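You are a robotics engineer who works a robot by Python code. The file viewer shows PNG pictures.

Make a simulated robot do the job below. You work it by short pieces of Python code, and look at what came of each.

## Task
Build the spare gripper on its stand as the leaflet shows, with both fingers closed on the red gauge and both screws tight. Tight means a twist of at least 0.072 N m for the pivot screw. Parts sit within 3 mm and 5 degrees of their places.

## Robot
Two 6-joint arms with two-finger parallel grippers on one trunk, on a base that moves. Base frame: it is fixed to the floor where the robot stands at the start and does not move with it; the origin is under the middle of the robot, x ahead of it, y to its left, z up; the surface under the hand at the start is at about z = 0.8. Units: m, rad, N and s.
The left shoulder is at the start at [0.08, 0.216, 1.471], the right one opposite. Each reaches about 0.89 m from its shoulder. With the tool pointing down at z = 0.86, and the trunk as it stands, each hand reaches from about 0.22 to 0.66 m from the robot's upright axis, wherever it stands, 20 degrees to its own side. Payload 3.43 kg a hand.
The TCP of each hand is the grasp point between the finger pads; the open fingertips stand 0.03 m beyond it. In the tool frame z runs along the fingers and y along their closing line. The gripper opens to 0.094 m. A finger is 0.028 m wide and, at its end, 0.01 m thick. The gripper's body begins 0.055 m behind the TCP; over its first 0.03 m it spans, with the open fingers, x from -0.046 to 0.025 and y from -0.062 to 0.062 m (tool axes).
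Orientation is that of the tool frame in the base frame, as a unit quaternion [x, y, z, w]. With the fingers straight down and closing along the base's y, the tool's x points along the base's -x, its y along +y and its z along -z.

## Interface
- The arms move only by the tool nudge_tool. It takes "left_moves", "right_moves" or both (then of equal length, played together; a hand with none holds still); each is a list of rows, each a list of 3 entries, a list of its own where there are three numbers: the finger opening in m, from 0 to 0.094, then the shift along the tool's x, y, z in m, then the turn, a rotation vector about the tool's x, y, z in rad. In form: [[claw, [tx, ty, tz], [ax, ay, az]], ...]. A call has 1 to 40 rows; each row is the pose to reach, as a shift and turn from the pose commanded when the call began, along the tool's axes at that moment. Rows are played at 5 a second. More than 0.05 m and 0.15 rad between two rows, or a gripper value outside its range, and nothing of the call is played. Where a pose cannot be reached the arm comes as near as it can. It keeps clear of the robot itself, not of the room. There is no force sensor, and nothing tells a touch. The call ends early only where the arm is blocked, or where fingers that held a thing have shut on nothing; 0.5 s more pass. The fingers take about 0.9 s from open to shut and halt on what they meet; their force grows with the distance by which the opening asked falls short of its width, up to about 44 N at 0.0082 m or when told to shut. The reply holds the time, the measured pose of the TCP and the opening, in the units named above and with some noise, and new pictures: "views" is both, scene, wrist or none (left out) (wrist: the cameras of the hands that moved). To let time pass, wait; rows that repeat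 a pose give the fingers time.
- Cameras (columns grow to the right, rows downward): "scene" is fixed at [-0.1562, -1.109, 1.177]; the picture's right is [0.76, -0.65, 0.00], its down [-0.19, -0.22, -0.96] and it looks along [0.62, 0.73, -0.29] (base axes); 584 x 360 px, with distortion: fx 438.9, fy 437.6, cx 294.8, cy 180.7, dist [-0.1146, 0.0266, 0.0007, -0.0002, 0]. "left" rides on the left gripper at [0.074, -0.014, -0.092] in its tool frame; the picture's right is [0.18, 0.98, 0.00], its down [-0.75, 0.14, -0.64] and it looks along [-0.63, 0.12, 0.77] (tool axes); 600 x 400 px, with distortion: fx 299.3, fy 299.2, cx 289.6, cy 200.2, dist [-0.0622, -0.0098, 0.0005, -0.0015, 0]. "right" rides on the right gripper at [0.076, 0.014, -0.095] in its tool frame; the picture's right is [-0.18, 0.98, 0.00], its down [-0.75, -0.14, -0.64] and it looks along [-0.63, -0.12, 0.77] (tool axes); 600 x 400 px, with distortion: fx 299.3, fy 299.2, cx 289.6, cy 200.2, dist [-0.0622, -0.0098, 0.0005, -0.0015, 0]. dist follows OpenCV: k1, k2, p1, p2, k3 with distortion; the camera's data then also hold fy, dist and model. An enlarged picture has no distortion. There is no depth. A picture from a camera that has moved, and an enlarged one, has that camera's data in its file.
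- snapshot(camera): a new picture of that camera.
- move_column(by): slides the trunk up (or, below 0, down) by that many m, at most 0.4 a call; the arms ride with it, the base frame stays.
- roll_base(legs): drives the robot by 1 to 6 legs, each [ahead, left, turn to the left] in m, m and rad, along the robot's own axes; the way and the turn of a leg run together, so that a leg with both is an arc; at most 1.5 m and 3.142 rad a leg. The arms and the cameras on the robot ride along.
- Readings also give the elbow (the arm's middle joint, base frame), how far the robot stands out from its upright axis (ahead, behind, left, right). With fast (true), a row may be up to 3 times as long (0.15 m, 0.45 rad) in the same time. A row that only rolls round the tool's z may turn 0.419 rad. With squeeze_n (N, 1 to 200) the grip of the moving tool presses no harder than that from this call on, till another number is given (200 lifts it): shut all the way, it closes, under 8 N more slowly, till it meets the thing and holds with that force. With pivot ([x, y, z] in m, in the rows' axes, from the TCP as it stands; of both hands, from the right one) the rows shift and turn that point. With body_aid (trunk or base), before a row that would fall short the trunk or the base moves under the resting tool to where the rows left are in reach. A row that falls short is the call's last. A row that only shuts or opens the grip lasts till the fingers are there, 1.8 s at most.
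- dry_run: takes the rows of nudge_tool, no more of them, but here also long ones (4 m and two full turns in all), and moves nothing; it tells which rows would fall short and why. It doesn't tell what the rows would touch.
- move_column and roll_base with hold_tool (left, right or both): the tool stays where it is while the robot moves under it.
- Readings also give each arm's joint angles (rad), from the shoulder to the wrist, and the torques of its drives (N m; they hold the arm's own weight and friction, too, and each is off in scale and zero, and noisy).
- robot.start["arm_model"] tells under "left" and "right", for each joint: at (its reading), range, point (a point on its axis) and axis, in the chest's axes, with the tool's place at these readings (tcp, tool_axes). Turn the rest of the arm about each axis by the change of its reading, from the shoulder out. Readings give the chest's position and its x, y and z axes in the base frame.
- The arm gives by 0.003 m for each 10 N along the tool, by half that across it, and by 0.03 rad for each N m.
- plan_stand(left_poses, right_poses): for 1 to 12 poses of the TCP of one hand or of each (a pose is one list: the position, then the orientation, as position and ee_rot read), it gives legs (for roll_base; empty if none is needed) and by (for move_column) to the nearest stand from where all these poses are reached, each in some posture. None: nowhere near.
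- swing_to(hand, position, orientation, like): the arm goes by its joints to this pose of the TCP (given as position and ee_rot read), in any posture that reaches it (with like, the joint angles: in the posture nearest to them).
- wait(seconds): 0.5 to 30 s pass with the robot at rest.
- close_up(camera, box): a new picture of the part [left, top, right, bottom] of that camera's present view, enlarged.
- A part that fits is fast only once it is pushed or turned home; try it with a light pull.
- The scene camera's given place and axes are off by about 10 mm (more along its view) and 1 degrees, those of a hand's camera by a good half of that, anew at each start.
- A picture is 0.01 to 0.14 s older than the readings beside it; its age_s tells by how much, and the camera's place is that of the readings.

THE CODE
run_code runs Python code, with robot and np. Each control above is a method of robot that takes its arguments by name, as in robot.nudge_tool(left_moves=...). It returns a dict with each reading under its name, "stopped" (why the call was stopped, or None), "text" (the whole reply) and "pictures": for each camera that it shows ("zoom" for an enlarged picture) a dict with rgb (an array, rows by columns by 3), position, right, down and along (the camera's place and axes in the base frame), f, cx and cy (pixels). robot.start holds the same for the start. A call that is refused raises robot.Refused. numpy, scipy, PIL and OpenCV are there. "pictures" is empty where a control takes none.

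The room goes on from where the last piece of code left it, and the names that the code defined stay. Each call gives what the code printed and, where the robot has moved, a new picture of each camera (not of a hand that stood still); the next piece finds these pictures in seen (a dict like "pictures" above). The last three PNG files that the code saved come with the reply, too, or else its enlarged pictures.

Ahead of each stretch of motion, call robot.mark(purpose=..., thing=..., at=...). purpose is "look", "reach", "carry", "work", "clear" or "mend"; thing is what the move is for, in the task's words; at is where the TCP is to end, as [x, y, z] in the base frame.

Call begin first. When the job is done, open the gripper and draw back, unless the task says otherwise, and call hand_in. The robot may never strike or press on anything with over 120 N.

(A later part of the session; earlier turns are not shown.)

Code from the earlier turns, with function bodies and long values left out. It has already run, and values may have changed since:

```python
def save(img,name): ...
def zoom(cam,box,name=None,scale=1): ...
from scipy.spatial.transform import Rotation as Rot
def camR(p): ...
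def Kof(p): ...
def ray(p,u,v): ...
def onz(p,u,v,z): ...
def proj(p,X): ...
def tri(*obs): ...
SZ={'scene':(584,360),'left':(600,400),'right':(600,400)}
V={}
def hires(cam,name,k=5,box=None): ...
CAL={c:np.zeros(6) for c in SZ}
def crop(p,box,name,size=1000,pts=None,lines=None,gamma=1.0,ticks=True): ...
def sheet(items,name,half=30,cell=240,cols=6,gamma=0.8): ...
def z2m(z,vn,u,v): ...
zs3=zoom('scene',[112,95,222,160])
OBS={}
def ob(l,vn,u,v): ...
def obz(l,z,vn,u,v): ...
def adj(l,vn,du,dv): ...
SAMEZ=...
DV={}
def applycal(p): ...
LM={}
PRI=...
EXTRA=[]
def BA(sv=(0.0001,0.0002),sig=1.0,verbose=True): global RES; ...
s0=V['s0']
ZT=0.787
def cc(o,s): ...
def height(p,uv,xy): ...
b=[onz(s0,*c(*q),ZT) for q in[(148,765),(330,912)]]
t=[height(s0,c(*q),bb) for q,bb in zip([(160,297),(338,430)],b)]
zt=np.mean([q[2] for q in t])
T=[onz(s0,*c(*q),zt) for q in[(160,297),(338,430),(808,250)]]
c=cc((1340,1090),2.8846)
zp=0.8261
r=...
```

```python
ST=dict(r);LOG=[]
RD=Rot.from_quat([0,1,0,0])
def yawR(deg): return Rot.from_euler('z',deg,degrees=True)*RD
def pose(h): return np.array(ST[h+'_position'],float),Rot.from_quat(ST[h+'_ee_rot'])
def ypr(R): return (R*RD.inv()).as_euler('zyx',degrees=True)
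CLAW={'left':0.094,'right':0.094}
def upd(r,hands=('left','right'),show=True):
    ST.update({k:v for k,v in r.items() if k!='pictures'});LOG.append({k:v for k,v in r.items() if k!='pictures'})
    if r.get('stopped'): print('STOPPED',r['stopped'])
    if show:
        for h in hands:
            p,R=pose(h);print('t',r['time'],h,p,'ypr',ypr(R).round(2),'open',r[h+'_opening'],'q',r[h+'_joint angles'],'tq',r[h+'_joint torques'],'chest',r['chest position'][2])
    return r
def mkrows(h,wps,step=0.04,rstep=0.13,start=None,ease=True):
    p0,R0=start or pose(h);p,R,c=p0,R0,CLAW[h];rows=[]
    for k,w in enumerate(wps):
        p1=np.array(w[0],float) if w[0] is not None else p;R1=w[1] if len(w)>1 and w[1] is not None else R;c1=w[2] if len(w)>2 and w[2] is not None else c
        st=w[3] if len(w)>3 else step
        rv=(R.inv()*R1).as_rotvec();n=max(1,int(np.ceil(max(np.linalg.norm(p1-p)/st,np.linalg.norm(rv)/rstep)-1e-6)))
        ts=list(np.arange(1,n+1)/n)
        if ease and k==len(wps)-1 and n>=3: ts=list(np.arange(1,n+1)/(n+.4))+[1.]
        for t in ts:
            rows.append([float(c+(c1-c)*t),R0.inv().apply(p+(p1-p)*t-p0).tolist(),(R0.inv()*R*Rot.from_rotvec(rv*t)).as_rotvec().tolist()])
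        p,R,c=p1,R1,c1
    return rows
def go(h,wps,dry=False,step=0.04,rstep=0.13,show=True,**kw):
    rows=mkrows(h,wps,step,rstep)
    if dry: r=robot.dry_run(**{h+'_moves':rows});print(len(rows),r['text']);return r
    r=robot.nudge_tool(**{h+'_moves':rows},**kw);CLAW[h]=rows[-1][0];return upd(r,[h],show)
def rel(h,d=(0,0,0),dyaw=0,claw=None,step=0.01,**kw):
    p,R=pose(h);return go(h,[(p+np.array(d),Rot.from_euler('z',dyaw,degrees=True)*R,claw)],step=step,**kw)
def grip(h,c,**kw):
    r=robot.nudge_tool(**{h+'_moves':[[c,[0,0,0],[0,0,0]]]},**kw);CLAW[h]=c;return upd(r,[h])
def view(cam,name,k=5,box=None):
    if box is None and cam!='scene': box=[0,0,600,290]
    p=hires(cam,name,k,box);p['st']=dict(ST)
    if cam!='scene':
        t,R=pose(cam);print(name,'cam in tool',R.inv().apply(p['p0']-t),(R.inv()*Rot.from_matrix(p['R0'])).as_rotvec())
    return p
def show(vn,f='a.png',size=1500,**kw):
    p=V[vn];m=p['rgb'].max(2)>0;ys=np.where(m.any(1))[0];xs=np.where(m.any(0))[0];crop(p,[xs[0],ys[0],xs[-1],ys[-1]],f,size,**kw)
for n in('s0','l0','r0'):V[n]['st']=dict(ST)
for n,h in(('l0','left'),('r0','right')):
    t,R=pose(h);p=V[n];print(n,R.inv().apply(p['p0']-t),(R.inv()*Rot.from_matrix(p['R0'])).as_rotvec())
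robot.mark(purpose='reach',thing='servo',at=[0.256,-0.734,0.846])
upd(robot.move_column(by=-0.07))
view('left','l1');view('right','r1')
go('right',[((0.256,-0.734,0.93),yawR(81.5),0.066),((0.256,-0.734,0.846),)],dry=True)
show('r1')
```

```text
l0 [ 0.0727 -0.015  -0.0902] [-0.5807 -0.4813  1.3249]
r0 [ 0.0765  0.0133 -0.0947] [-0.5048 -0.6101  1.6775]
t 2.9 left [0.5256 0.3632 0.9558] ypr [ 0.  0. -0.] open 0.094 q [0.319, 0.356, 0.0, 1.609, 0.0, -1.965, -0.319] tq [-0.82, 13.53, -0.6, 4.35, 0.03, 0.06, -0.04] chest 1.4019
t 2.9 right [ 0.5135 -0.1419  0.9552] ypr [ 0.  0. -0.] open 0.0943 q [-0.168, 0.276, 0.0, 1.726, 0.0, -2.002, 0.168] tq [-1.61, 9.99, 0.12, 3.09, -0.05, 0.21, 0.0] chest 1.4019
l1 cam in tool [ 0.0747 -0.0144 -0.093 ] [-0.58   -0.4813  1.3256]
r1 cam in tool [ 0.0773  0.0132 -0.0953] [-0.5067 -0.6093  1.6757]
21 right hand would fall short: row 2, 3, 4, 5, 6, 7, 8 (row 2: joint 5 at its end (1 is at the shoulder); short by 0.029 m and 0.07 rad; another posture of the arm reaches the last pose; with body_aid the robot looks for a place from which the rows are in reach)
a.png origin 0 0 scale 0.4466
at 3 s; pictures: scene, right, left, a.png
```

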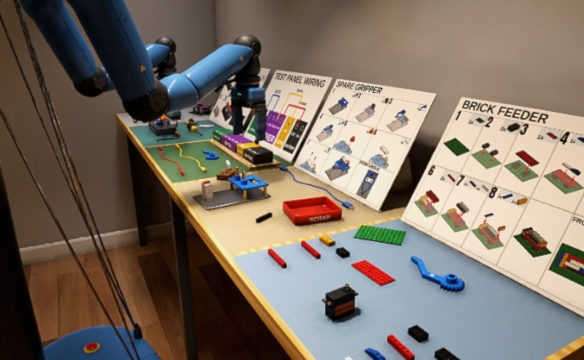

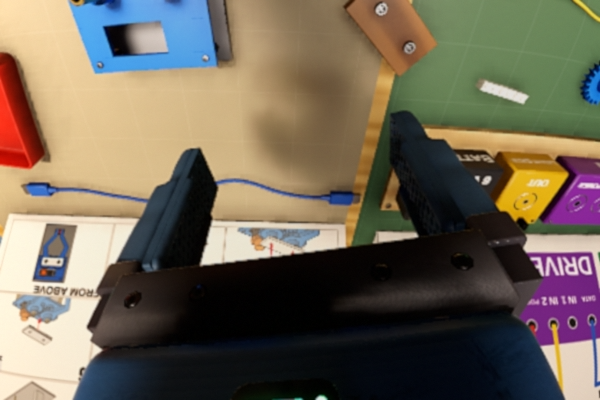

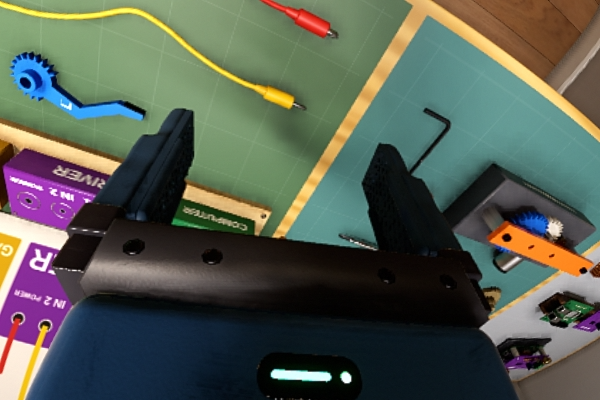

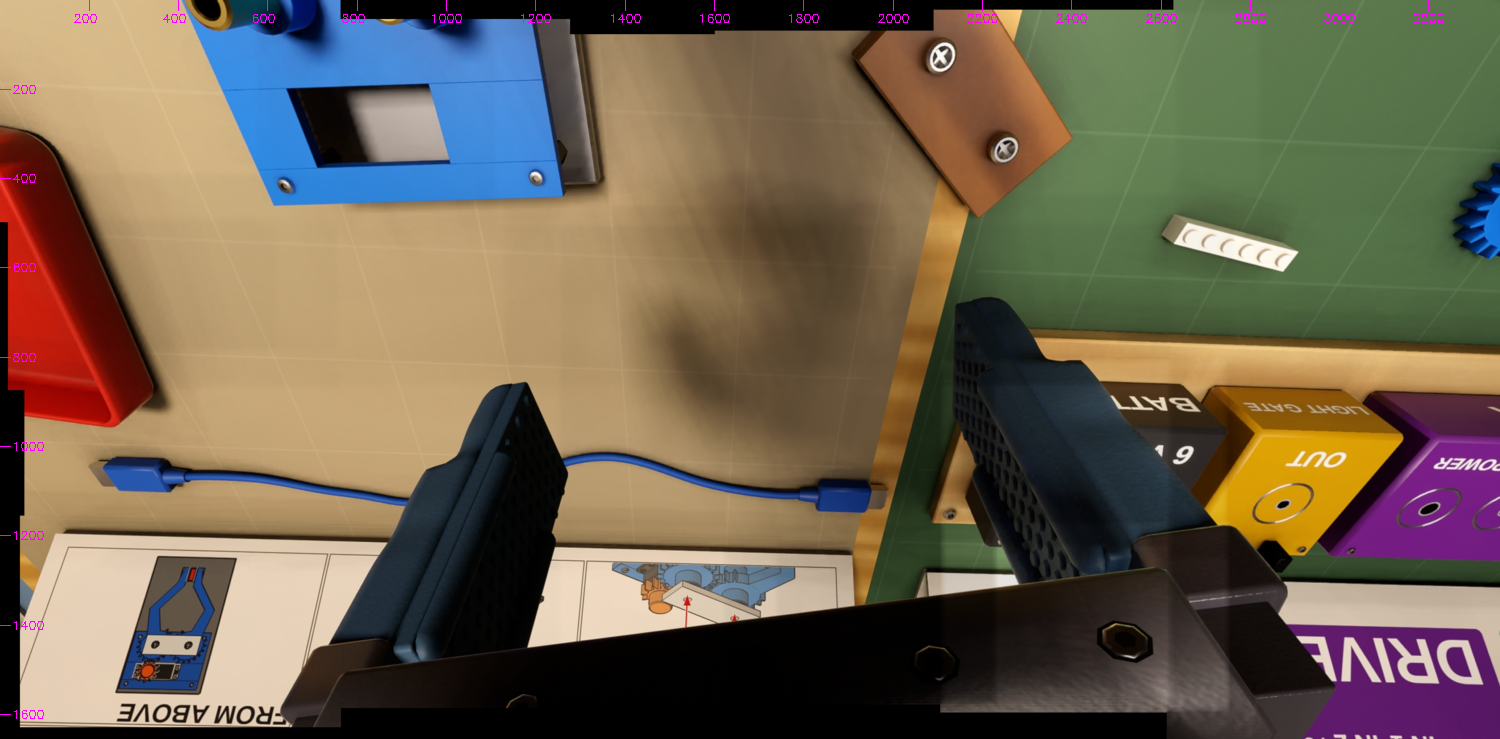

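```python
print(ST['right_ee_rot'],ST['left_ee_rot'],ST['robot x, y, heading'])
meas=pose
def meas(h): return np.array(ST[h+'_position'],float),Rot.from_quat(ST[h+'_ee_rot'])
CMD={'left':(np.array([0.5250,0.3627,0.9562]),RD),'right':(np.array([0.5124,-0.1423,0.9562]),RD)}
def pose(h): return CMD[h][0].copy(),CMD[h][1]
def endpose(h,rows):
    p,R=pose(h);return p+R.apply(rows[-1][1]),R*Rot.from_rotvec(rows[-1][2])
def upd(r,hands=('left','right'),show=True):
    ST.update({k:v for k,v in r.items() if k!='pictures'});LOG.append(dict(ST,cmd=dict(CMD)))
    if r.get('stopped'): print('STOPPED',r['stopped'])
    if show:
        for h in hands:
            p,R=meas(h);print('t',r['time'],h,'cmd',CMD[h][0],'err mm',((p-CMD[h][0])*1000).round(1),'ypr',ypr(R).round(2),'open',r[h+'_opening'],'\n   q',r[h+'_joint angles'],'tq',r[h+'_joint torques'],'chest',r['chest position'][2])
    return r
def play(rows,show=True,**kw):
    r=robot.nudge_tool(**{h+'_moves':v for h,v in rows.items()},**kw)
    for h,v in rows.items(): CMD[h]=endpose(h,v);CLAW[h]=v[-1][0]
    upd(r,list(rows),show)
    ex=[k for k in r if k not in robot.start]
    if ex: print({k:r[k] for k in ex})
    return r
def go(h,wps,dry=False,step=0.04,rstep=0.13,show=True,**kw):
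    rows=mkrows(h,wps,step,rstep)
    if dry: r=robot.dry_run(**{h+'_moves':rows});print(len(rows),r['text']);return r
    return play({h:rows},show,**kw)
def grip(h,c,**kw): return play({h:[[c,[0,0,0],[0,0,0]]]},**kw)
def shoulder(h):
    x,y,a=ST['robot x, y, heading'];s=0.2156 if h=='left' else -0.2156
    return np.array([x+.0796*np.cos(a)-s*np.sin(a),y+.0796*np.sin(a)+s*np.cos(a),ST['chest position'][2]])
def curve(h,pts,R1=None,claw=None,step=0.042,rstep=0.13,start=None,rspan=(0,1),cspan=(0,1)):
    # smooth path: corners of the polyline rounded, eased at both ends
    p0,R0=start or pose(h);R1=R1 if R1 is not None else R0;c0=CLAW[h];c1=claw if claw is not None else c0
    P=np.array([p0]+[np.array(q,float) for q in pts]);Q=[P[0]]
    for i in range(1,len(P)-1):
        a=P[i-1]-P[i];b=P[i+1]-P[i];la,lb=np.linalg.norm(a),np.linalg.norm(b);d=min(la,lb)*.5
        A=P[i]+a/la*d;B=P[i]+b/lb*d
        Q+=[(1-t)**2*A+2*t*(1-t)*P[i]+t*t*B for t in np.linspace(0,1,12)]
    Q=np.array(Q+[P[-1]]);s=np.r_[0,np.cumsum(np.linalg.norm(np.diff(Q,axis=0),axis=1)+1e-9)];rv=(R0.inv()*R1).as_rotvec()
    n=int(np.ceil(max(s[-1]/step,np.linalg.norm(rv)/rstep/(rspan[1]-rspan[0]))+1.1));w=np.ones(max(n,2));w[0]=.5;w[-1]=.4;T=np.cumsum(w)/w.sum()
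    fr=lambda t,sp:float(np.clip((t-sp[0])/(sp[1]-sp[0]),0,1))
    return [(np.array([np.interp(t*s[-1],s,Q[:,k]) for k in range(3)]),R0*Rot.from_rotvec(rv*fr(t,rspan)),c0+(c1-c0)*fr(t,cspan),0.049) for t in T]
def safego(h,wps,**kw):
    r=go(h,wps,dry=True,rstep=0.148)
    if 'fall short' in r['text']: raise RuntimeError('not in reach')
    return go(h,wps,rstep=0.148,**kw)
def view(cam,name,k=5,box=None):
    if box is None and cam!='scene': box=[0,0,600,290]
    p=hires(cam,name,k,box);p['st']=dict(ST);p['cmd']=dict(CMD)
    if cam!='scene':
        t,R=pose(cam);print(name,'cam in cmd tool',R.inv().apply(p['p0']-t),(R.inv()*Rot.from_matrix(p['R0'])).as_rotvec())
    return p
for n in('l1','r1'):V[n]['cmd']=dict(CMD)
for n in('l0','r0','s0'):V[n]['cmd']={h:(CMD[h][0]+[0,0,.07],RD) for h in CMD}
w=curve('right',[(0.52,-0.36,0.945),(0.42,-0.58,0.925),(0.256,-0.734,0.895)],yawR(81.5),0.066)
r=go('right',w,dry=True,rstep=.148)
if 'would fall short' not in r['text']:
    go('right',w,rstep=.148);view('right','r2');view('scene','s2',6,[260,130,430,350]);show('r2','a.png');show('s2','b.png',1200,gamma=.7)
```

```text
[0.0, 1.0, 0.0, 0.0] [0.0, 1.0, 0.0, 0.0] [-0.0017, -0.0009, 0.002]
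18 every row is in reach
t 7.1 right cmd [ 0.256 -0.734  0.895] err mm [ 1.1 -1.   1. ] ypr [81.81  0.16  0.01] open 0.0651 
   q [1.243, 0.579, 0.0, 1.052, -0.002, -1.632, -2.669] tq [-1.62, 13.57, 0.09, 3.46, -0.08, 0.16, 0.03] chest 1.4019
{"right joints allow a turn about the tool's z of": [5.585, -0.349]}
r2 cam in cmd tool [ 0.0774  0.0143 -0.095 ] [-0.5061 -0.6057  1.6742]
a.png origin 0 0 scale 0.4466
b.png origin 1758 900 scale 0.8856
at 7 s; pictures: scene, right, a.png, b.png
```

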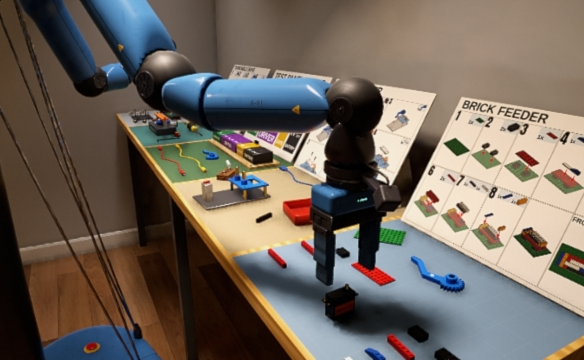

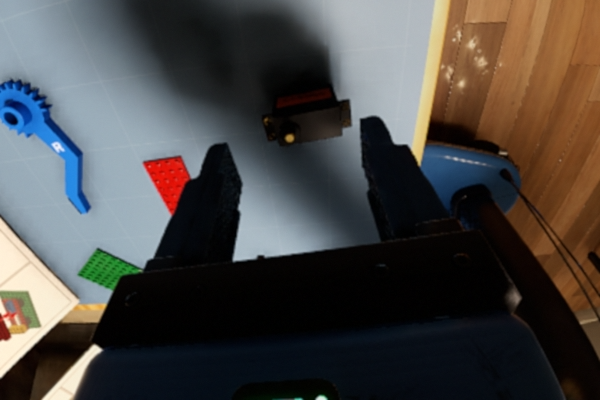

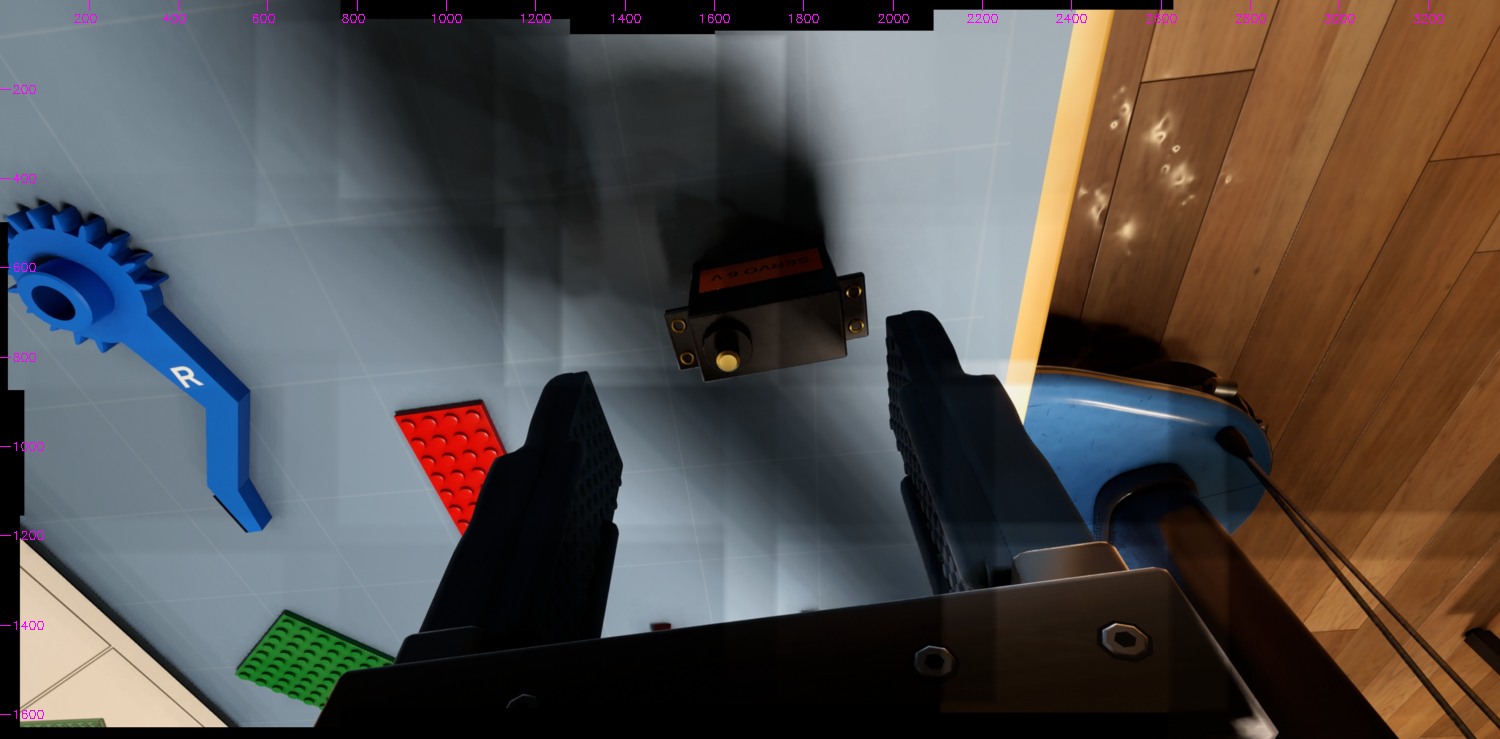

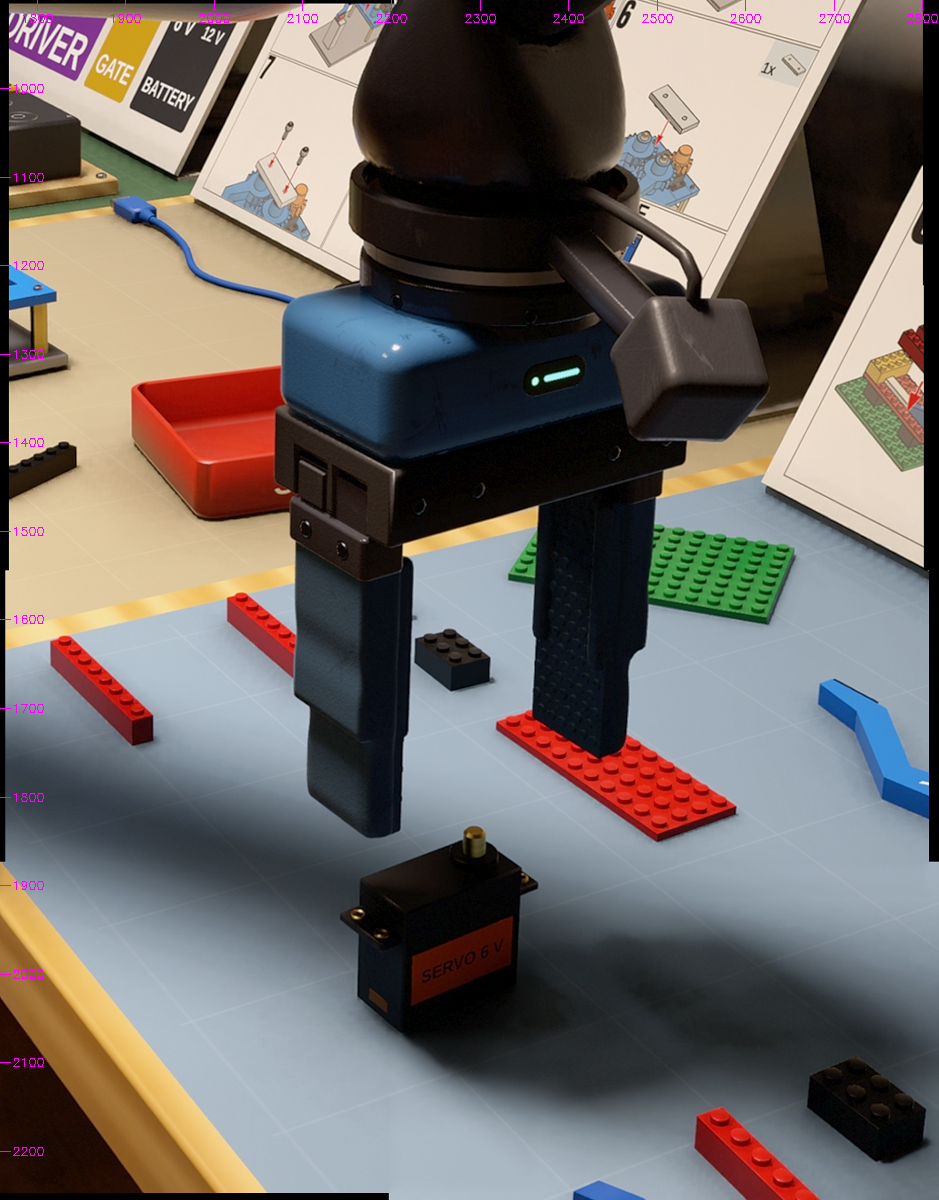

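```python
crop(V['r2'],[1450,450,2000,900],'a.png',1100,gamma=0.5)
crop(V['s2'],[2050,1350,2560,1880],'b.png',1200,gamma=0.45)
crop(V['s0'],[2280,1450,3060,1920],'c.png',1560,gamma=0.8)
```

```text
a.png origin 1450 450 scale 2.0
b.png origin 2050 1350 scale 2.2642
c.png origin 2280 1450 scale 2.0
at 7 s; pictures: a.png, b.png, c.png
```

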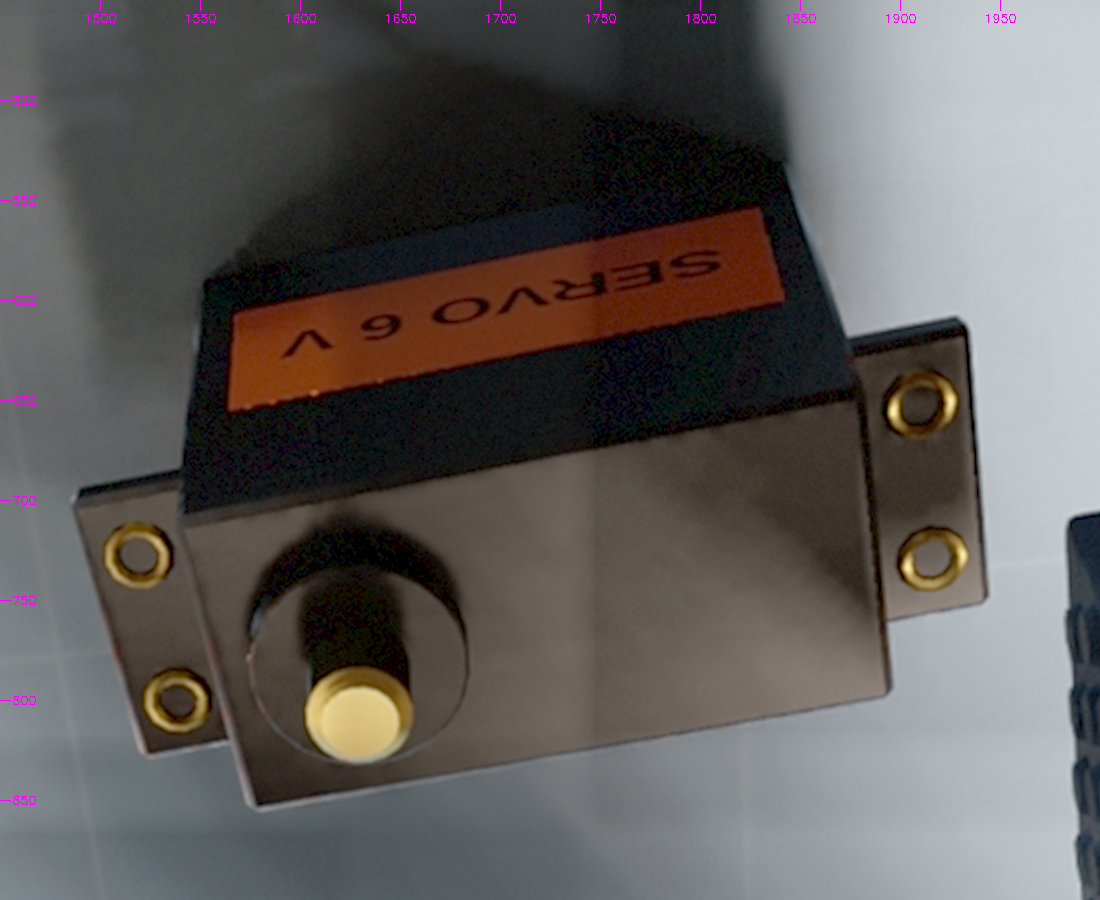

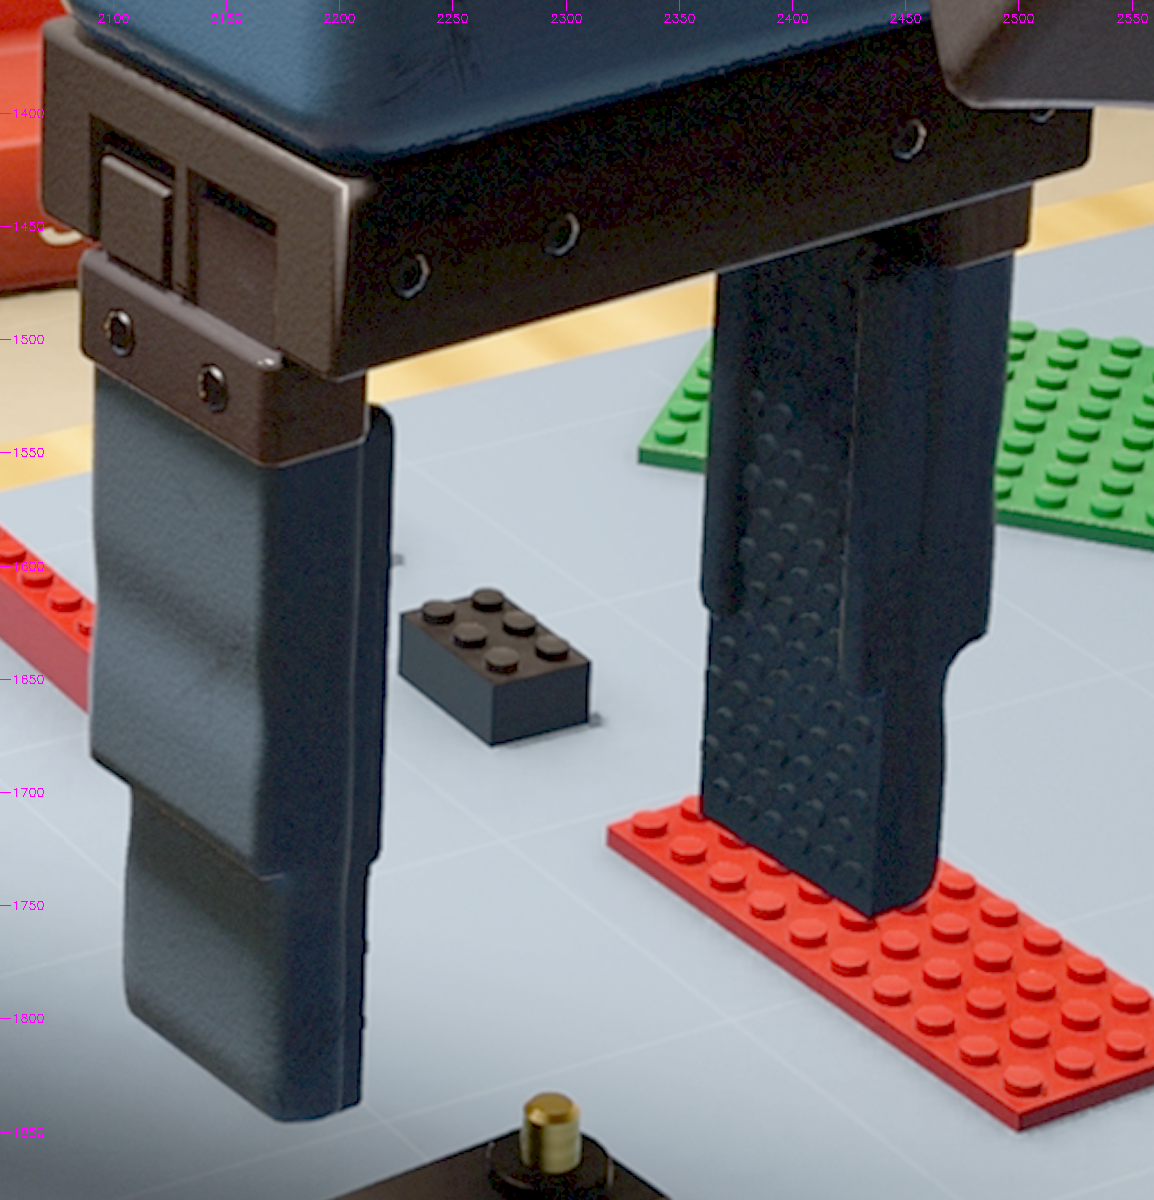

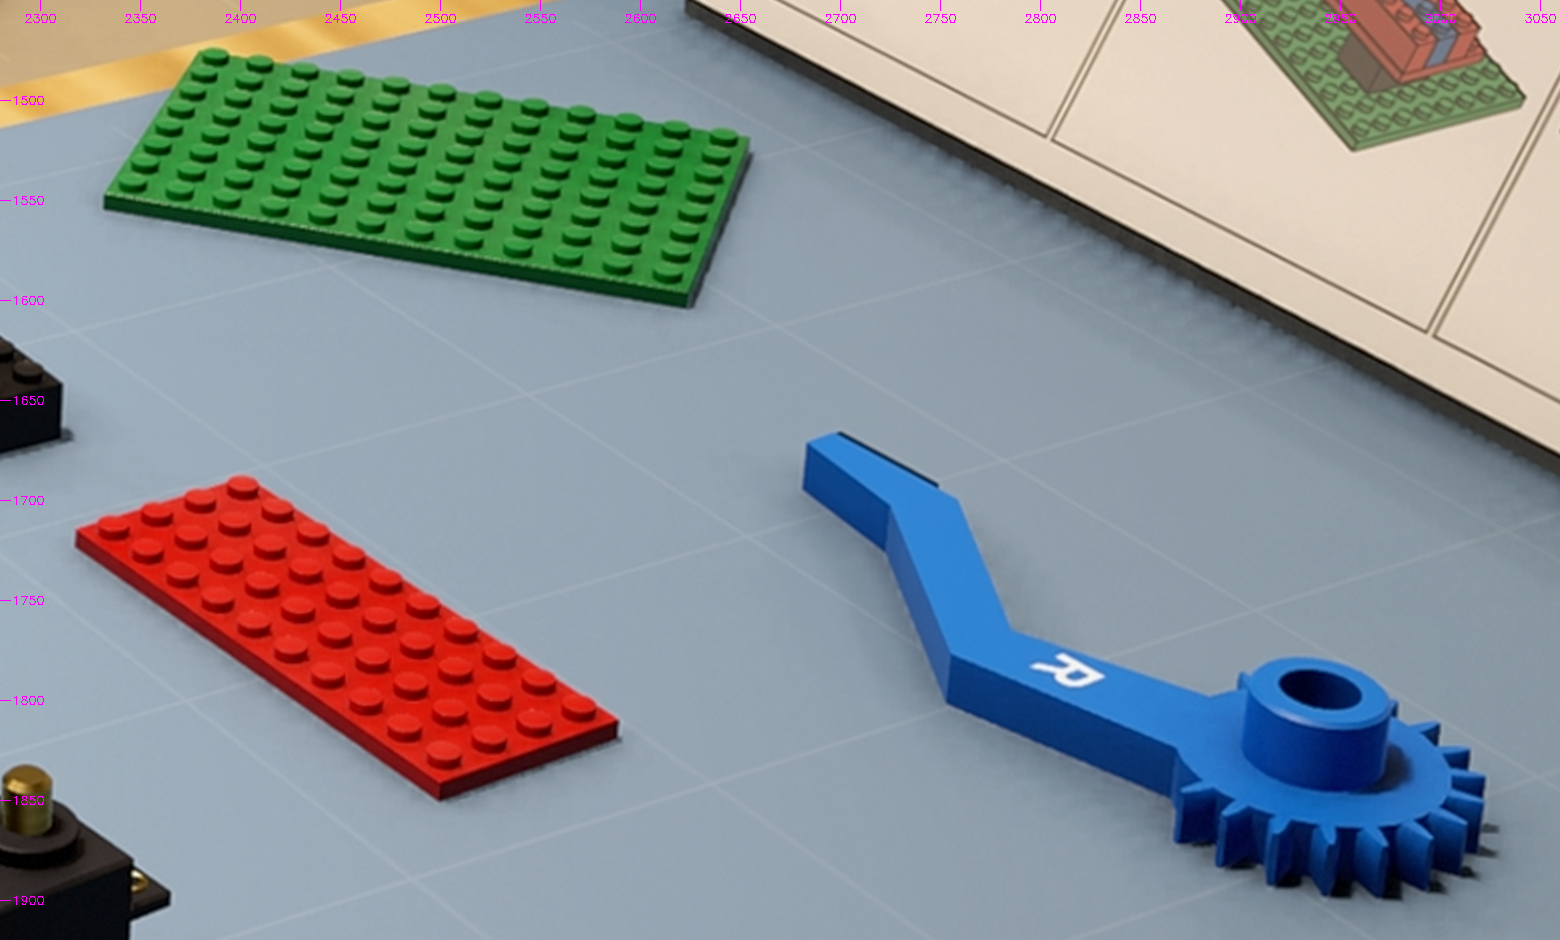

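```python
crop(V['r2'],[0,420,1200,1620],'a.png',1200,gamma=0.8)
crop(V['r2'],[1000,650,2700,1650],'b.png',1700,gamma=0.4)
def predict(vn,ls=None):
    p=V[vn];out=[]
    for l in (ls or LM):
        if (LM[l]-p['position'])@p['along']<=0: continue
        u,v=proj(p,LM[l])[0];h,w=p['rgb'].shape[:2]
        if 20<u<w-20 and 20<v<h-20 and p['rgb'][int(v),int(u)].max()>0: out.append((l,vn,u,v))
    return out
it=predict('r1')+predict('l1');sheet(it,'c.png');print([(a,b,round(c,1),round(d,1)) for a,b,c,d in it])
```

```text
a.png origin 0 420 scale 1.0
b.png origin 1000 650 scale 1.0
[('pl_fr', 'r1', np.float64(600.1), np.float64(454.4)), ('pl_fl', 'r1', np.float64(1250.4), np.float64(436.7)), ('sl_fl', 'r1', np.float64(998.3), np.float64(361.5)), ('sl_fr', 'r1', np.float64(698.1), np.float64(368.8)), ('sl_nr', 'r1', np.float64(628.3), np.float64(191.6)), ('scrF', 'r1', np.float64(2247.6), np.float64(332.8)), ('scrN', 'r1', np.float64(2104.5), np.float64(125.2)), ('blk1', 'r1', np.float64(2396.5), np.float64(307.0)), ('pscr1', 'r1', np.float64(2247.2), np.float64(798.2)), ('out', 'r1', np.float64(2867.6), np.float64(1129.6)), ('pow', 'r1', np.float64(3194.7), np.float64(1138.2)), ('pscr3', 'r1', np.float64(3021.3), np.float64(1234.5)), ('lf_br', 'r1', np.float64(139.4), np.float64(1224.3)), ('lf_bl', 'r1', np.float64(1865.8), np.float64(1272.2)), ('lf_pin', 'r1', np.float64(315.9), np.float64(1503.6)), ('Lhub', 'l1', np.float64(201.7), np.float64(484.0)), ('pscr2', 'l1', np.float64(1494.4), np.float64(1201.2)), ('oh1', 'l1', np.float64(2901.2), np.float64(1366.7)), ('oh2', 'l1', np.float64(3029.4), np.float64(1416.9)), ('sdtip', 'l1', np.float64(1869.9), np.float64(1294.1)), ('hexend', 'l1', np.float64(2308.5), np.float64(659.7)), ('ttc', 'l1', np.float64(3330.1), np.float64(1280.2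)), ('pow', 'l1', np.float64(247.7), np.float64(1120.9)), ('in2', 'l1', np.float64(448.9), np.float64(1176.4)), ('Lelb', 'l1', np.float64(527.4), np.float64(697.6)), ('pscr3', 'l1', np.float64(161.5), np.float64(1187.4)), ('matc2', 'l1', np.float64(2342.3), np.float64(149.0))]
at 7 s; pictures: a.png, b.png, c.png
```

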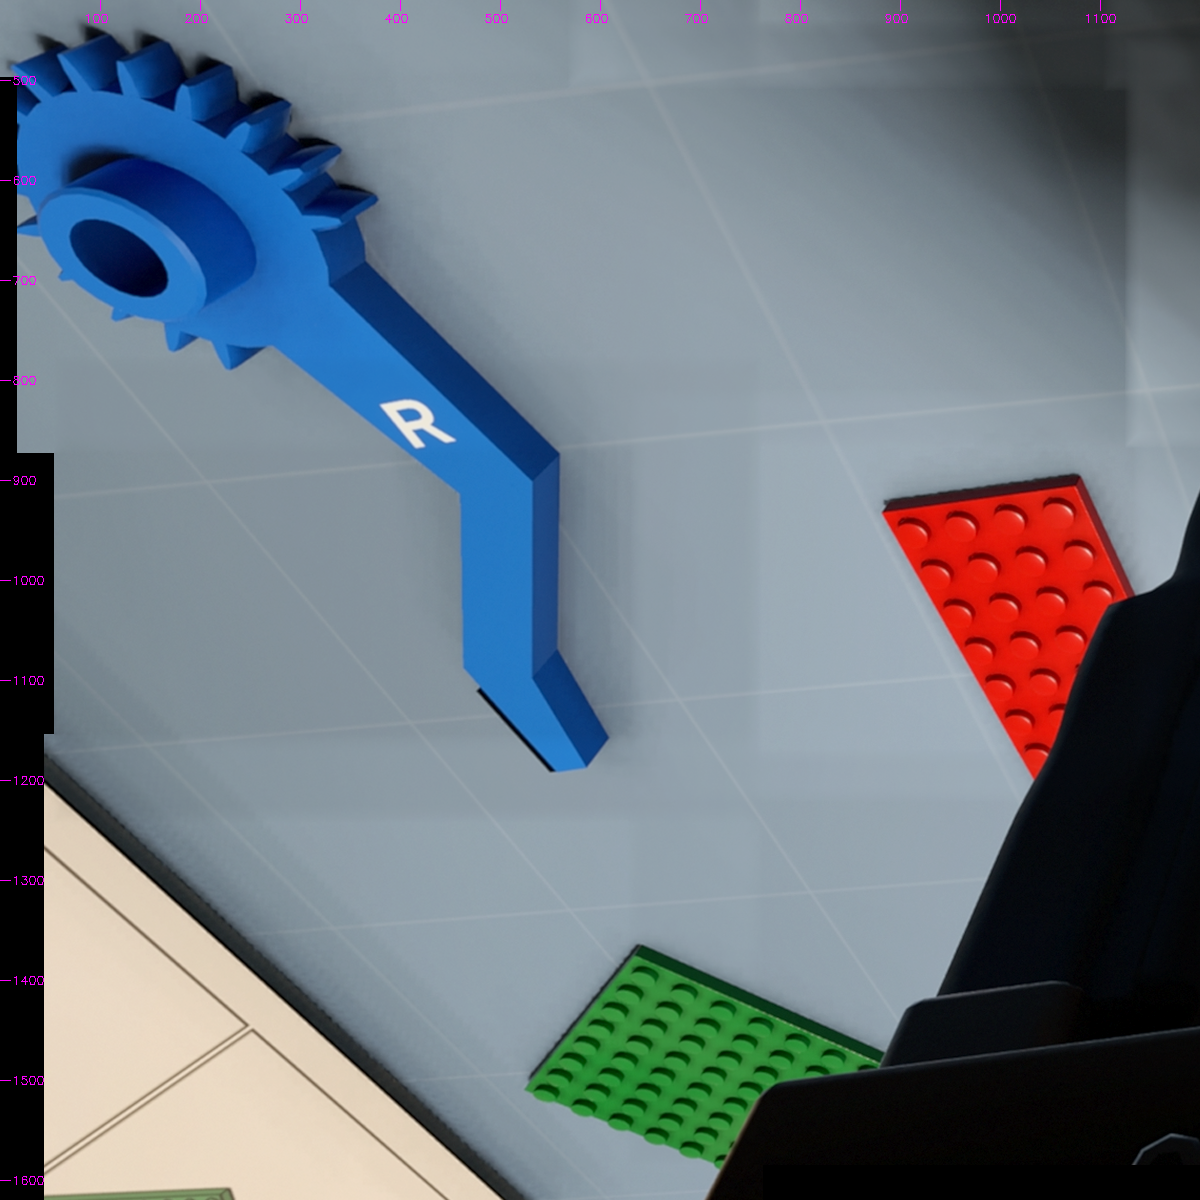

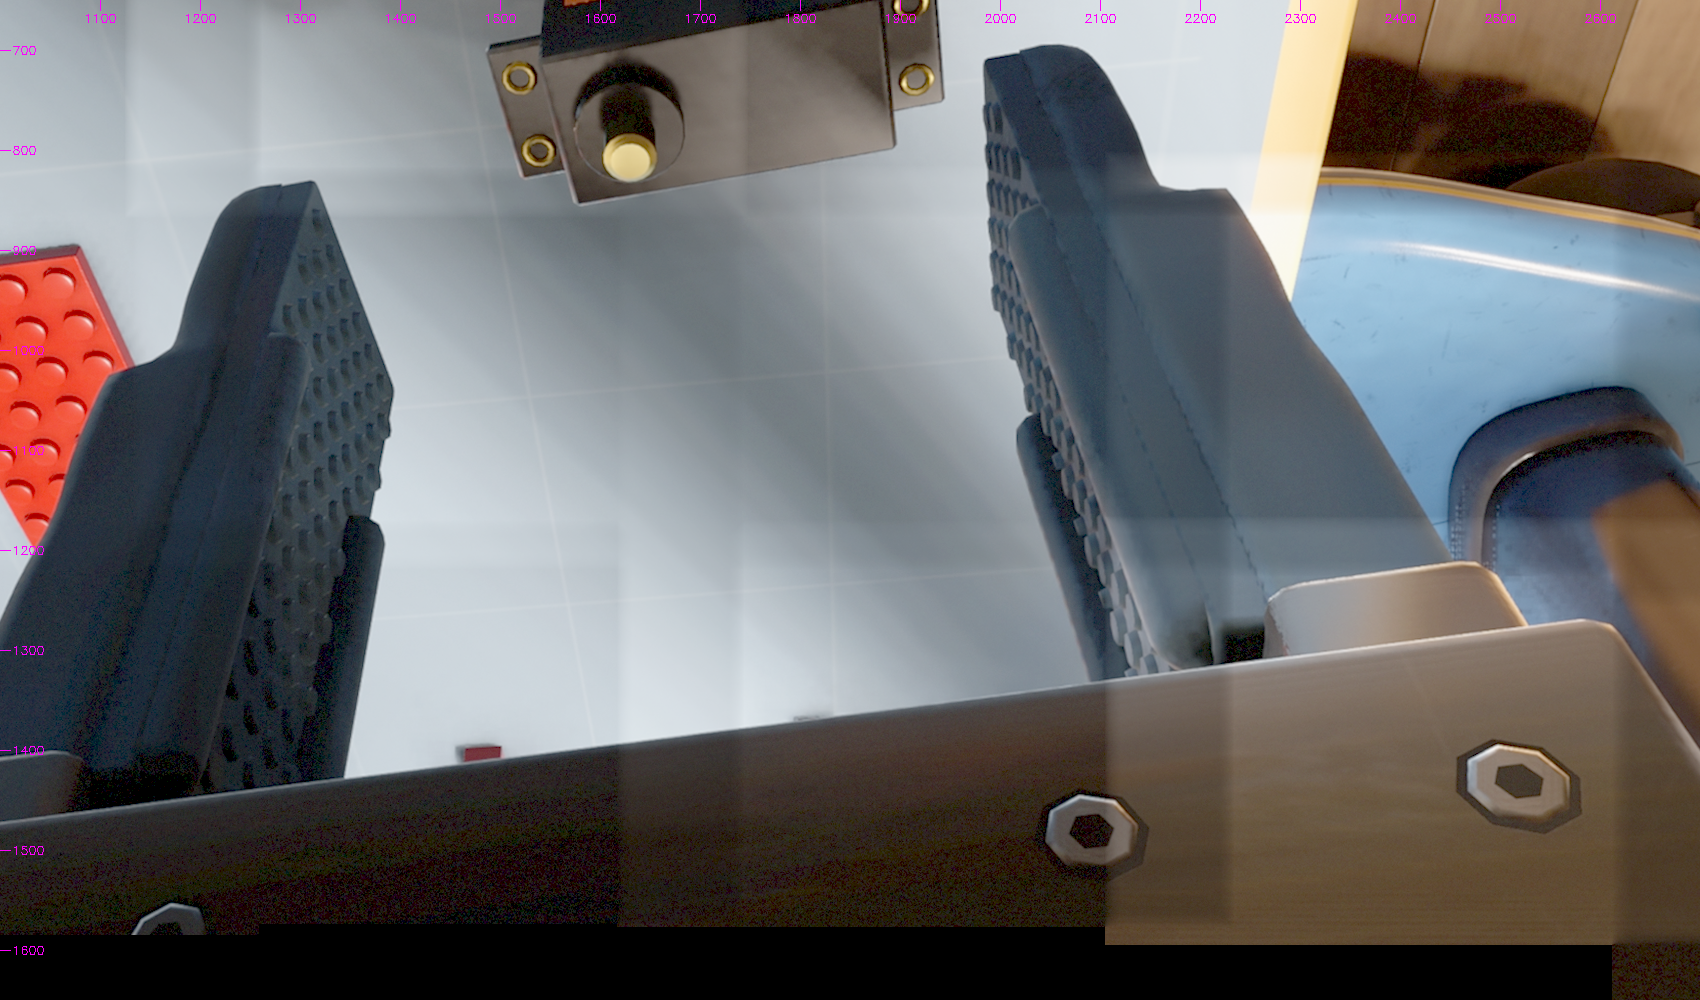

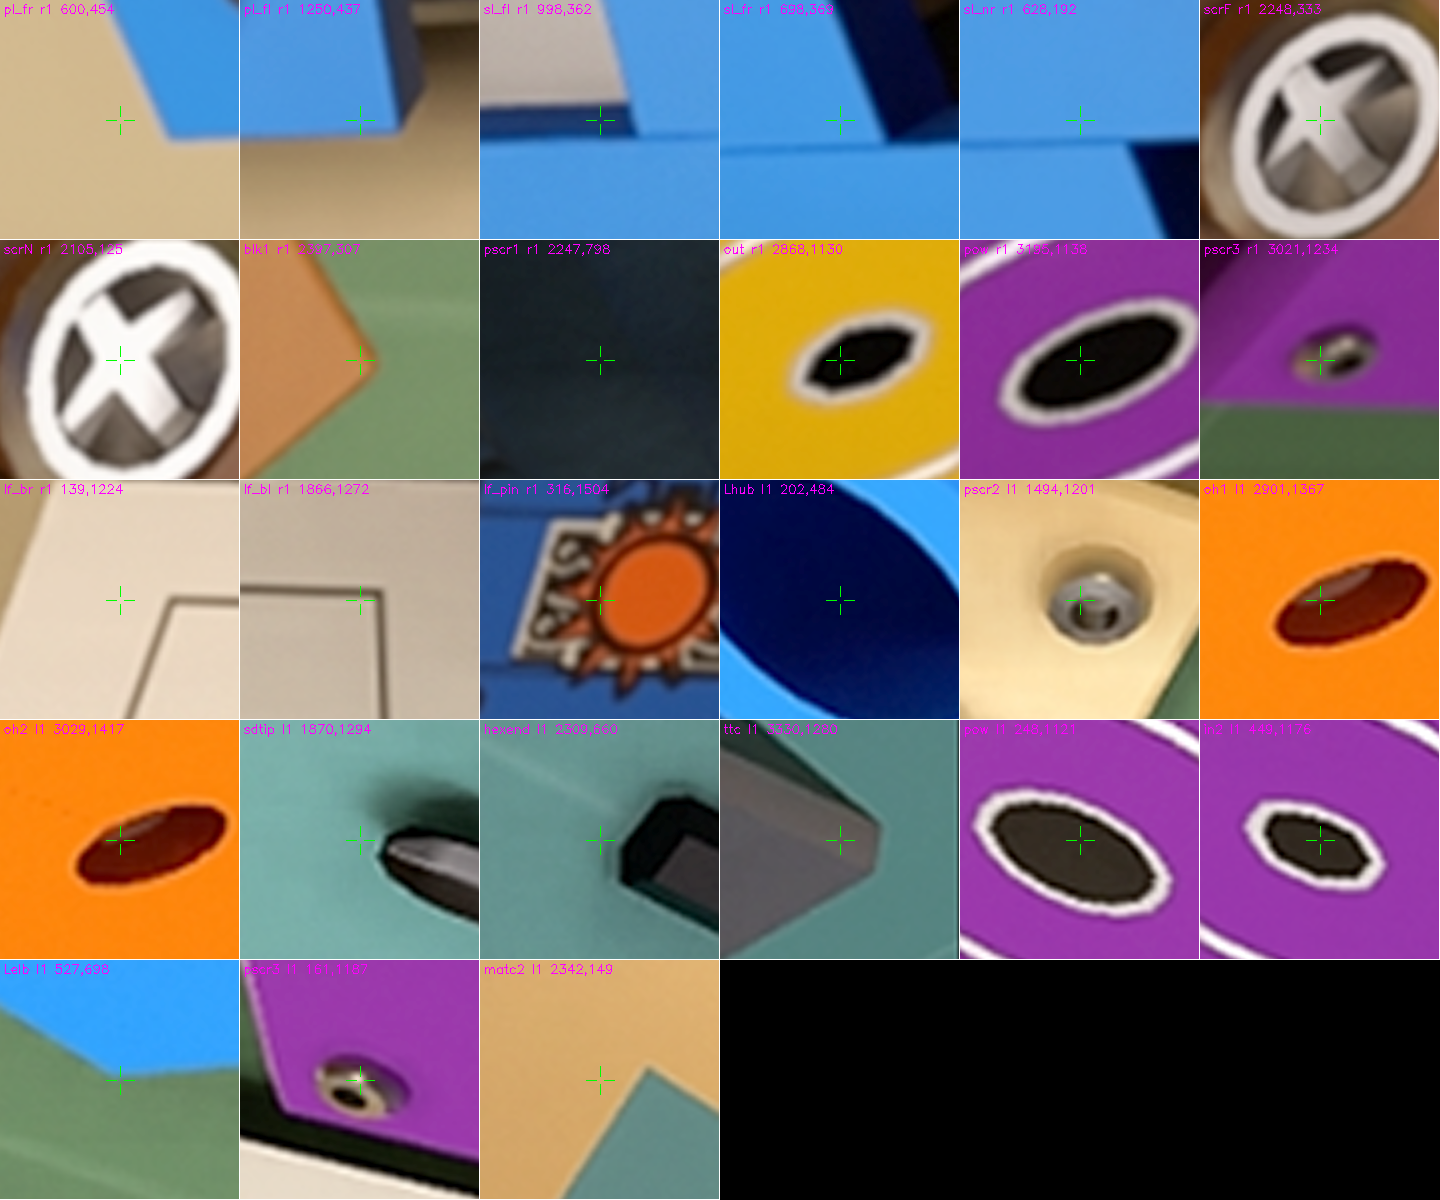

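```python
def take(it,picks,half=30,cell=240,cols=6):
    for x,y in picks:
        i=int(y//cell)*cols+int(x//cell);l,vn,u,v=it[i];s=cell/(2*half)
        ob(l,vn,u+(x%cell-cell/2)/s,v+(y%cell-cell/2)/s)
take(it,[(169,140),(399,132),(637,136),(886,143),(1128,143),(1337,125),(141,364),(378,366),(861,358),(1101,361),(171,599),(381,593),(653,591),(1097,603),(1351,602),(151,845),(377,853),(631,844),(868,843),(1073,852),(1316,845),(117,1077),(648,1067)])
a=cc((1450,450),2);b=cc((2120,1810),3.5714)
for l,p,q in [('sv_g1',(922,403),(243,508)),('sv_g2',(933,559),(149,433)),('sv_sh',(360,723),(619,97)),('sv_l1',(228,412),(777,438)),('sv_l2',(784,301),(367,604)),('sv_l3',(759,207),(361,808)),('sv_l4',(236,312),(770,638)),('sv_c1',(890,694),(160,296)),('sv_c2',(857,396),(338,430)),('sv_c3',(181,521),(808,249))]:
    ob(l,'r2',*a(*p));ob(l,'s0',*b(*q))
a=cc((0,420),1);b=cc((2280,1450),2)
for l,p,q in [('Rhub',(119,258),(1320,689)),('Relb',(533,481),(950,654)),('Relb_b',(560,455),(948,702)),('Relb_i',(460,492),(1011,631)),('Rtip',(587,767),(807,443)),('Rtip_b',(608,737),(803,488)),('Rtip_i',(551,772),(841,431)),('Rpad',(477,691),(939,484)),('rp1',(883,512),(618,721)),('rp2',(1076,487),(440,782)),('gp1',(639,955),(689,292)),('gp2',(526,1088),(749,139)),('bf1',(247,1025),(1052,140))]:
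    ob(l,'r2',*a(*p));ob(l,'s0',*b(*q))
a=cc((1000,650),1);b=cc((2050,1350),2.2642)
for l,p,q in [('ft1',(314,181),(872,916)),('ft2',(394,392),(702,818)),('ft3',(984,59),(360,1104)),('gs1',(1518,781),(412,275)),('gs2',(1091,831),(561,234))]:
    ob(l,'r2',*a(*p));ob(l,'s0',*b(*q))
ob('gs3','r2',556/.4762,758/.4762);ob('gs3','s0',*b(908,138))
SAMEZ[4]+=['Relb_b','Rtip_b'];SAMEZ+=[['Rhub','Lhub'],['Lelb','Relb','Relb_i','Rtip','Rtip_i','Rpad'],['rp1','rp2','gp1','gp2'],['sv_c1','sv_c2','sv_c3'],['sv_g1','sv_g2']]
MOUNT={'left':np.array([0.074,-0.0143,-0.0918]),'right':np.array([0.0763,0.0138,-0.095])}
def fuse(p):
    h=p['cam']
    if h=='scene':return
    p.setdefault('praw',p['p0'].copy());R=Rot.from_quat(p['st'][h+'_ee_rot'])
    p['tcp']=((p['praw']-R.apply(MOUNT[h]))+np.array(p['st'][h+'_position'])+p['cmd'][h][0]*.5)/2.5;p['Rt']=R
    p['p0']=p['tcp']+R.apply(MOUNT[h]);applycal(p)
for p in V.values():fuse(p)
def intool(vn,X): return V[vn]['Rt'].inv().apply(np.array(X)-V[vn]['tcp'])
EXTRA[:]=[lambda c,X:(intool('r2',(X('ft2')+X('ft3'))/2)-[0,0,.03])/0.0008]
BA(sv=(0.0006,0.001))
for l in LM:print(l,LM[l], intool('r2',LM[l]) if l[:2] in('ft','gs','sv') else '')
print(np.linalg.norm(LM['rp1']-LM['rp2']),np.linalg.norm(LM['gp1']-LM['gp2']));print({k:(v*1000).round(2) for k,v in DV.items()})
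```

```text
median px 0.30588711771503196 n 136 worst [('gp1', 's0', np.float64(2.7)), ('ft2', 's0', np.float64(2.6)), ('sdtip', 's0', np.float64(1.4)), ('oh2', 's0', np.float64(1.3)), ('scrN', 'r0', np.float64(1.1)), ('oh1', 's0', np.float64(1.0))]
scene [ -7.11  -5.33   7.14 -17.92  10.32   2.66] sd [1.77 1.38 2.65 1.29 1.86 1.86]
left [  0.46   5.   -16.91  -4.31  12.85   0.06] sd [2.25 1.9  1.61 3.85 2.23 2.  ]
right [ -2.3    0.89 -10.11 -13.22  -5.93   9.24] sd [0.97 0.93 1.32 2.02 1.92 1.69]
pl_fr [ 0.4683 -0.2835  0.8381] 
pl_fl [ 0.4837 -0.1929  0.8381] 
sl_fl [ 0.4679 -0.2231  0.8381] 
sl_fr [ 0.461  -0.2635  0.8381] 
sl_nr [ 0.4405 -0.2599  0.8381] 
scrF [ 0.5018 -0.0521  0.8222] 
scrN [ 0.4721 -0.0725  0.8222] 
blk1 [ 0.5047 -0.0285  0.815 ] 
Lhub [0.5608 0.1439 0.8176] 
pscr1 [ 0.5859 -0.0428  0.8108] 
pscr2 [0.6841 0.3667 0.8108] 
oh1 [0.6218 0.6467 0.8698] 
oh2 [0.631  0.6852 0.8698] 
sdtip [0.7058 0.4654 0.8039] 
hexend [0.5299 0.496  0.8017] 
ttc [0.6116 0.7786 0.8326] 
matc [0.5589 0.8941 0.7997] 
out [0.6596 0.0659 0.8455] 
pow [0.6743 0.128  0.8455] 
in2 [0.6825 0.1609 0.8455] 
Lelb [0.5954 0.1778 0.8074] 
pscr3 [0.6955 0.1053 0.8461] 
lf_br [ 0.6043 -0.5143  0.8109] 
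lf_bl [ 0.6985 -0.1234  0.8109] 
lf_pin [ 0.6478 -0.4644  0.8643] 
lf_mr [ 0.6461 -0.5243  0.8858] 
matc2 [0.4553 0.4637 0.7997] 
sv_g1 [ 0.2245 -0.7347  0.8294] [0.0045 0.0309 0.0661]
sv_g2 [ 0.226  -0.7248  0.8294] [-0.0056  0.0308  0.0661]
sv_sh [ 0.2598 -0.7344  0.8454] [-0.0009 -0.0039  0.05  ]
sv_l1 [ 0.2644 -0.7453  0.8227] [ 0.0093 -0.0101  0.0726]
sv_l2 [ 0.2306 -0.7404  0.8224] [0.0092 0.024  0.0731]
sv_l3 [ 0.2305 -0.7404  0.807 ] [0.0093 0.0241 0.0884]
sv_l4 [ 0.2643 -0.7455  0.8074] [ 0.0094 -0.0101  0.088 ]
sv_c1 [ 0.2307 -0.7206  0.836 ] [-0.0104  0.0268  0.0595]
sv_c2 [ 0.2282 -0.7395  0.836 ] [0.0086 0.0266 0.0595]
sv_c3 [ 0.2669 -0.7453  0.836 ] [ 0.0089 -0.0125  0.0594]
Rhub [ 0.4389 -0.8022  0.8176] 
Relb [ 0.4257 -0.7555  0.8074] 
Relb_b [ 0.4261 -0.7555  0.7997] 
Relb_i [ 0.4375 -0.7577  0.8074] 
Rtip [ 0.4626 -0.7067  0.8074] 
Rtip_b [ 0.4628 -0.7068  0.7998] 
Rtip_i [ 0.4695 -0.7079  0.8074] 
Rpad [ 0.4666 -0.7266  0.8074] 
rp1 [ 0.3841 -0.7313  0.8024] 
rp2 [ 0.3533 -0.7251  0.8024] 
gp1 [ 0.4984 -0.6594  0.8024] 
gp2 [ 0.5554 -0.6315  0.8024] 
bf1 [ 0.5759 -0.6759  0.8116] 
ft1 [ 0.2867 -0.7536  0.8657] [ 0.0143 -0.0332  0.0296]
ft2 [ 0.2912 -0.7259  0.8644] [-0.0138 -0.0338  0.0309]
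ft3 [ 0.2208 -0.7437  0.8652] [0.0139 0.0334 0.0303]
gs1 [ 0.2136 -0.7537  0.9593] [ 0.0248  0.0394 -0.0638]
gs2 [ 0.2311 -0.7561  0.9592] [ 0.0247  0.0217 -0.0637]
gs3 [ 0.2734 -0.7626  0.9595] [ 0.0251 -0.0211 -0.0642]
0.03140120278368627 0.06339834934241428
{'l0': array([ 0.27,  0.01,  0.18,  0.16, -0.3 ,  0.04]), 'l1': array([-0.26,  0.1 , -0.35, -0.25,  0.56, -0.04]), 'r0': array([ 0.24, -0.19,  0.35,  0.12,  1.03, -0.5 ]), 'r1': array([-0.28,  0.26, -0.54, -0.14, -0.99,  0.22]), 'r2': array([-0.01, -0.05,  0.09, -0.26, -0.16,  0.46]), 's0': array([-0., -0.,  0., -0.,  0.,  0.])}
at 7 s; pictures: none, as the robot has not moved
```

```python
robot.mark(purpose='reach',thing='servo',at=[0.2487,-0.7328,0.8603])
go('right',[((0.2495,-0.733,0.878),yawR(81.4),0.06),((0.2487,-0.7328,0.8603),None,0.054,0.01)])
grip('right',0.0,squeeze_n=25)
view('right','r3',5,[200,60,420,260]);view('scene','s3',6,[295,250,390,335])
show('r3','a.png',1100,gamma=.45);show('s3','b.png',1000,gamma=.5)
```

```text
t 8.1 right cmd [ 0.2487 -0.7328  0.8603] err mm [-0.1 -1.5 -0.5] ypr [81.24  0.16  0.01] open 0.054 
   q [1.257, 0.581, 0.0, 0.939, -0.002, -1.522, -2.672] tq [-1.21, 13.4, 0.19, 3.64, -0.06, 0.11, -0.03] chest 1.4019
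{"right joints allow a turn about the tool's z of": [5.585, -0.175]}
t 9.4 right cmd [ 0.2487 -0.7328  0.8603] err mm [-0.1 -1.  -0.2] ypr [81.24  0.16  0.01] open 0.0391 
   q [1.255, 0.579, 0.0, 0.941, -0.003, -1.522, -2.672] tq [-1.19, 13.12, 0.16, 3.36, -0.01, 0.16, -0.07] chest 1.4019
{"right joints allow a turn about the tool's z of": [5.585, -0.175]}
r3 cam in cmd tool [ 0.0757  0.0138 -0.0943] [-0.5058 -0.6063  1.6803]
a.png origin 1164 397 scale 0.9607
b.png origin 1972 1628 scale 1.642
at 9 s; pictures: scene, right, a.png, b.png
```

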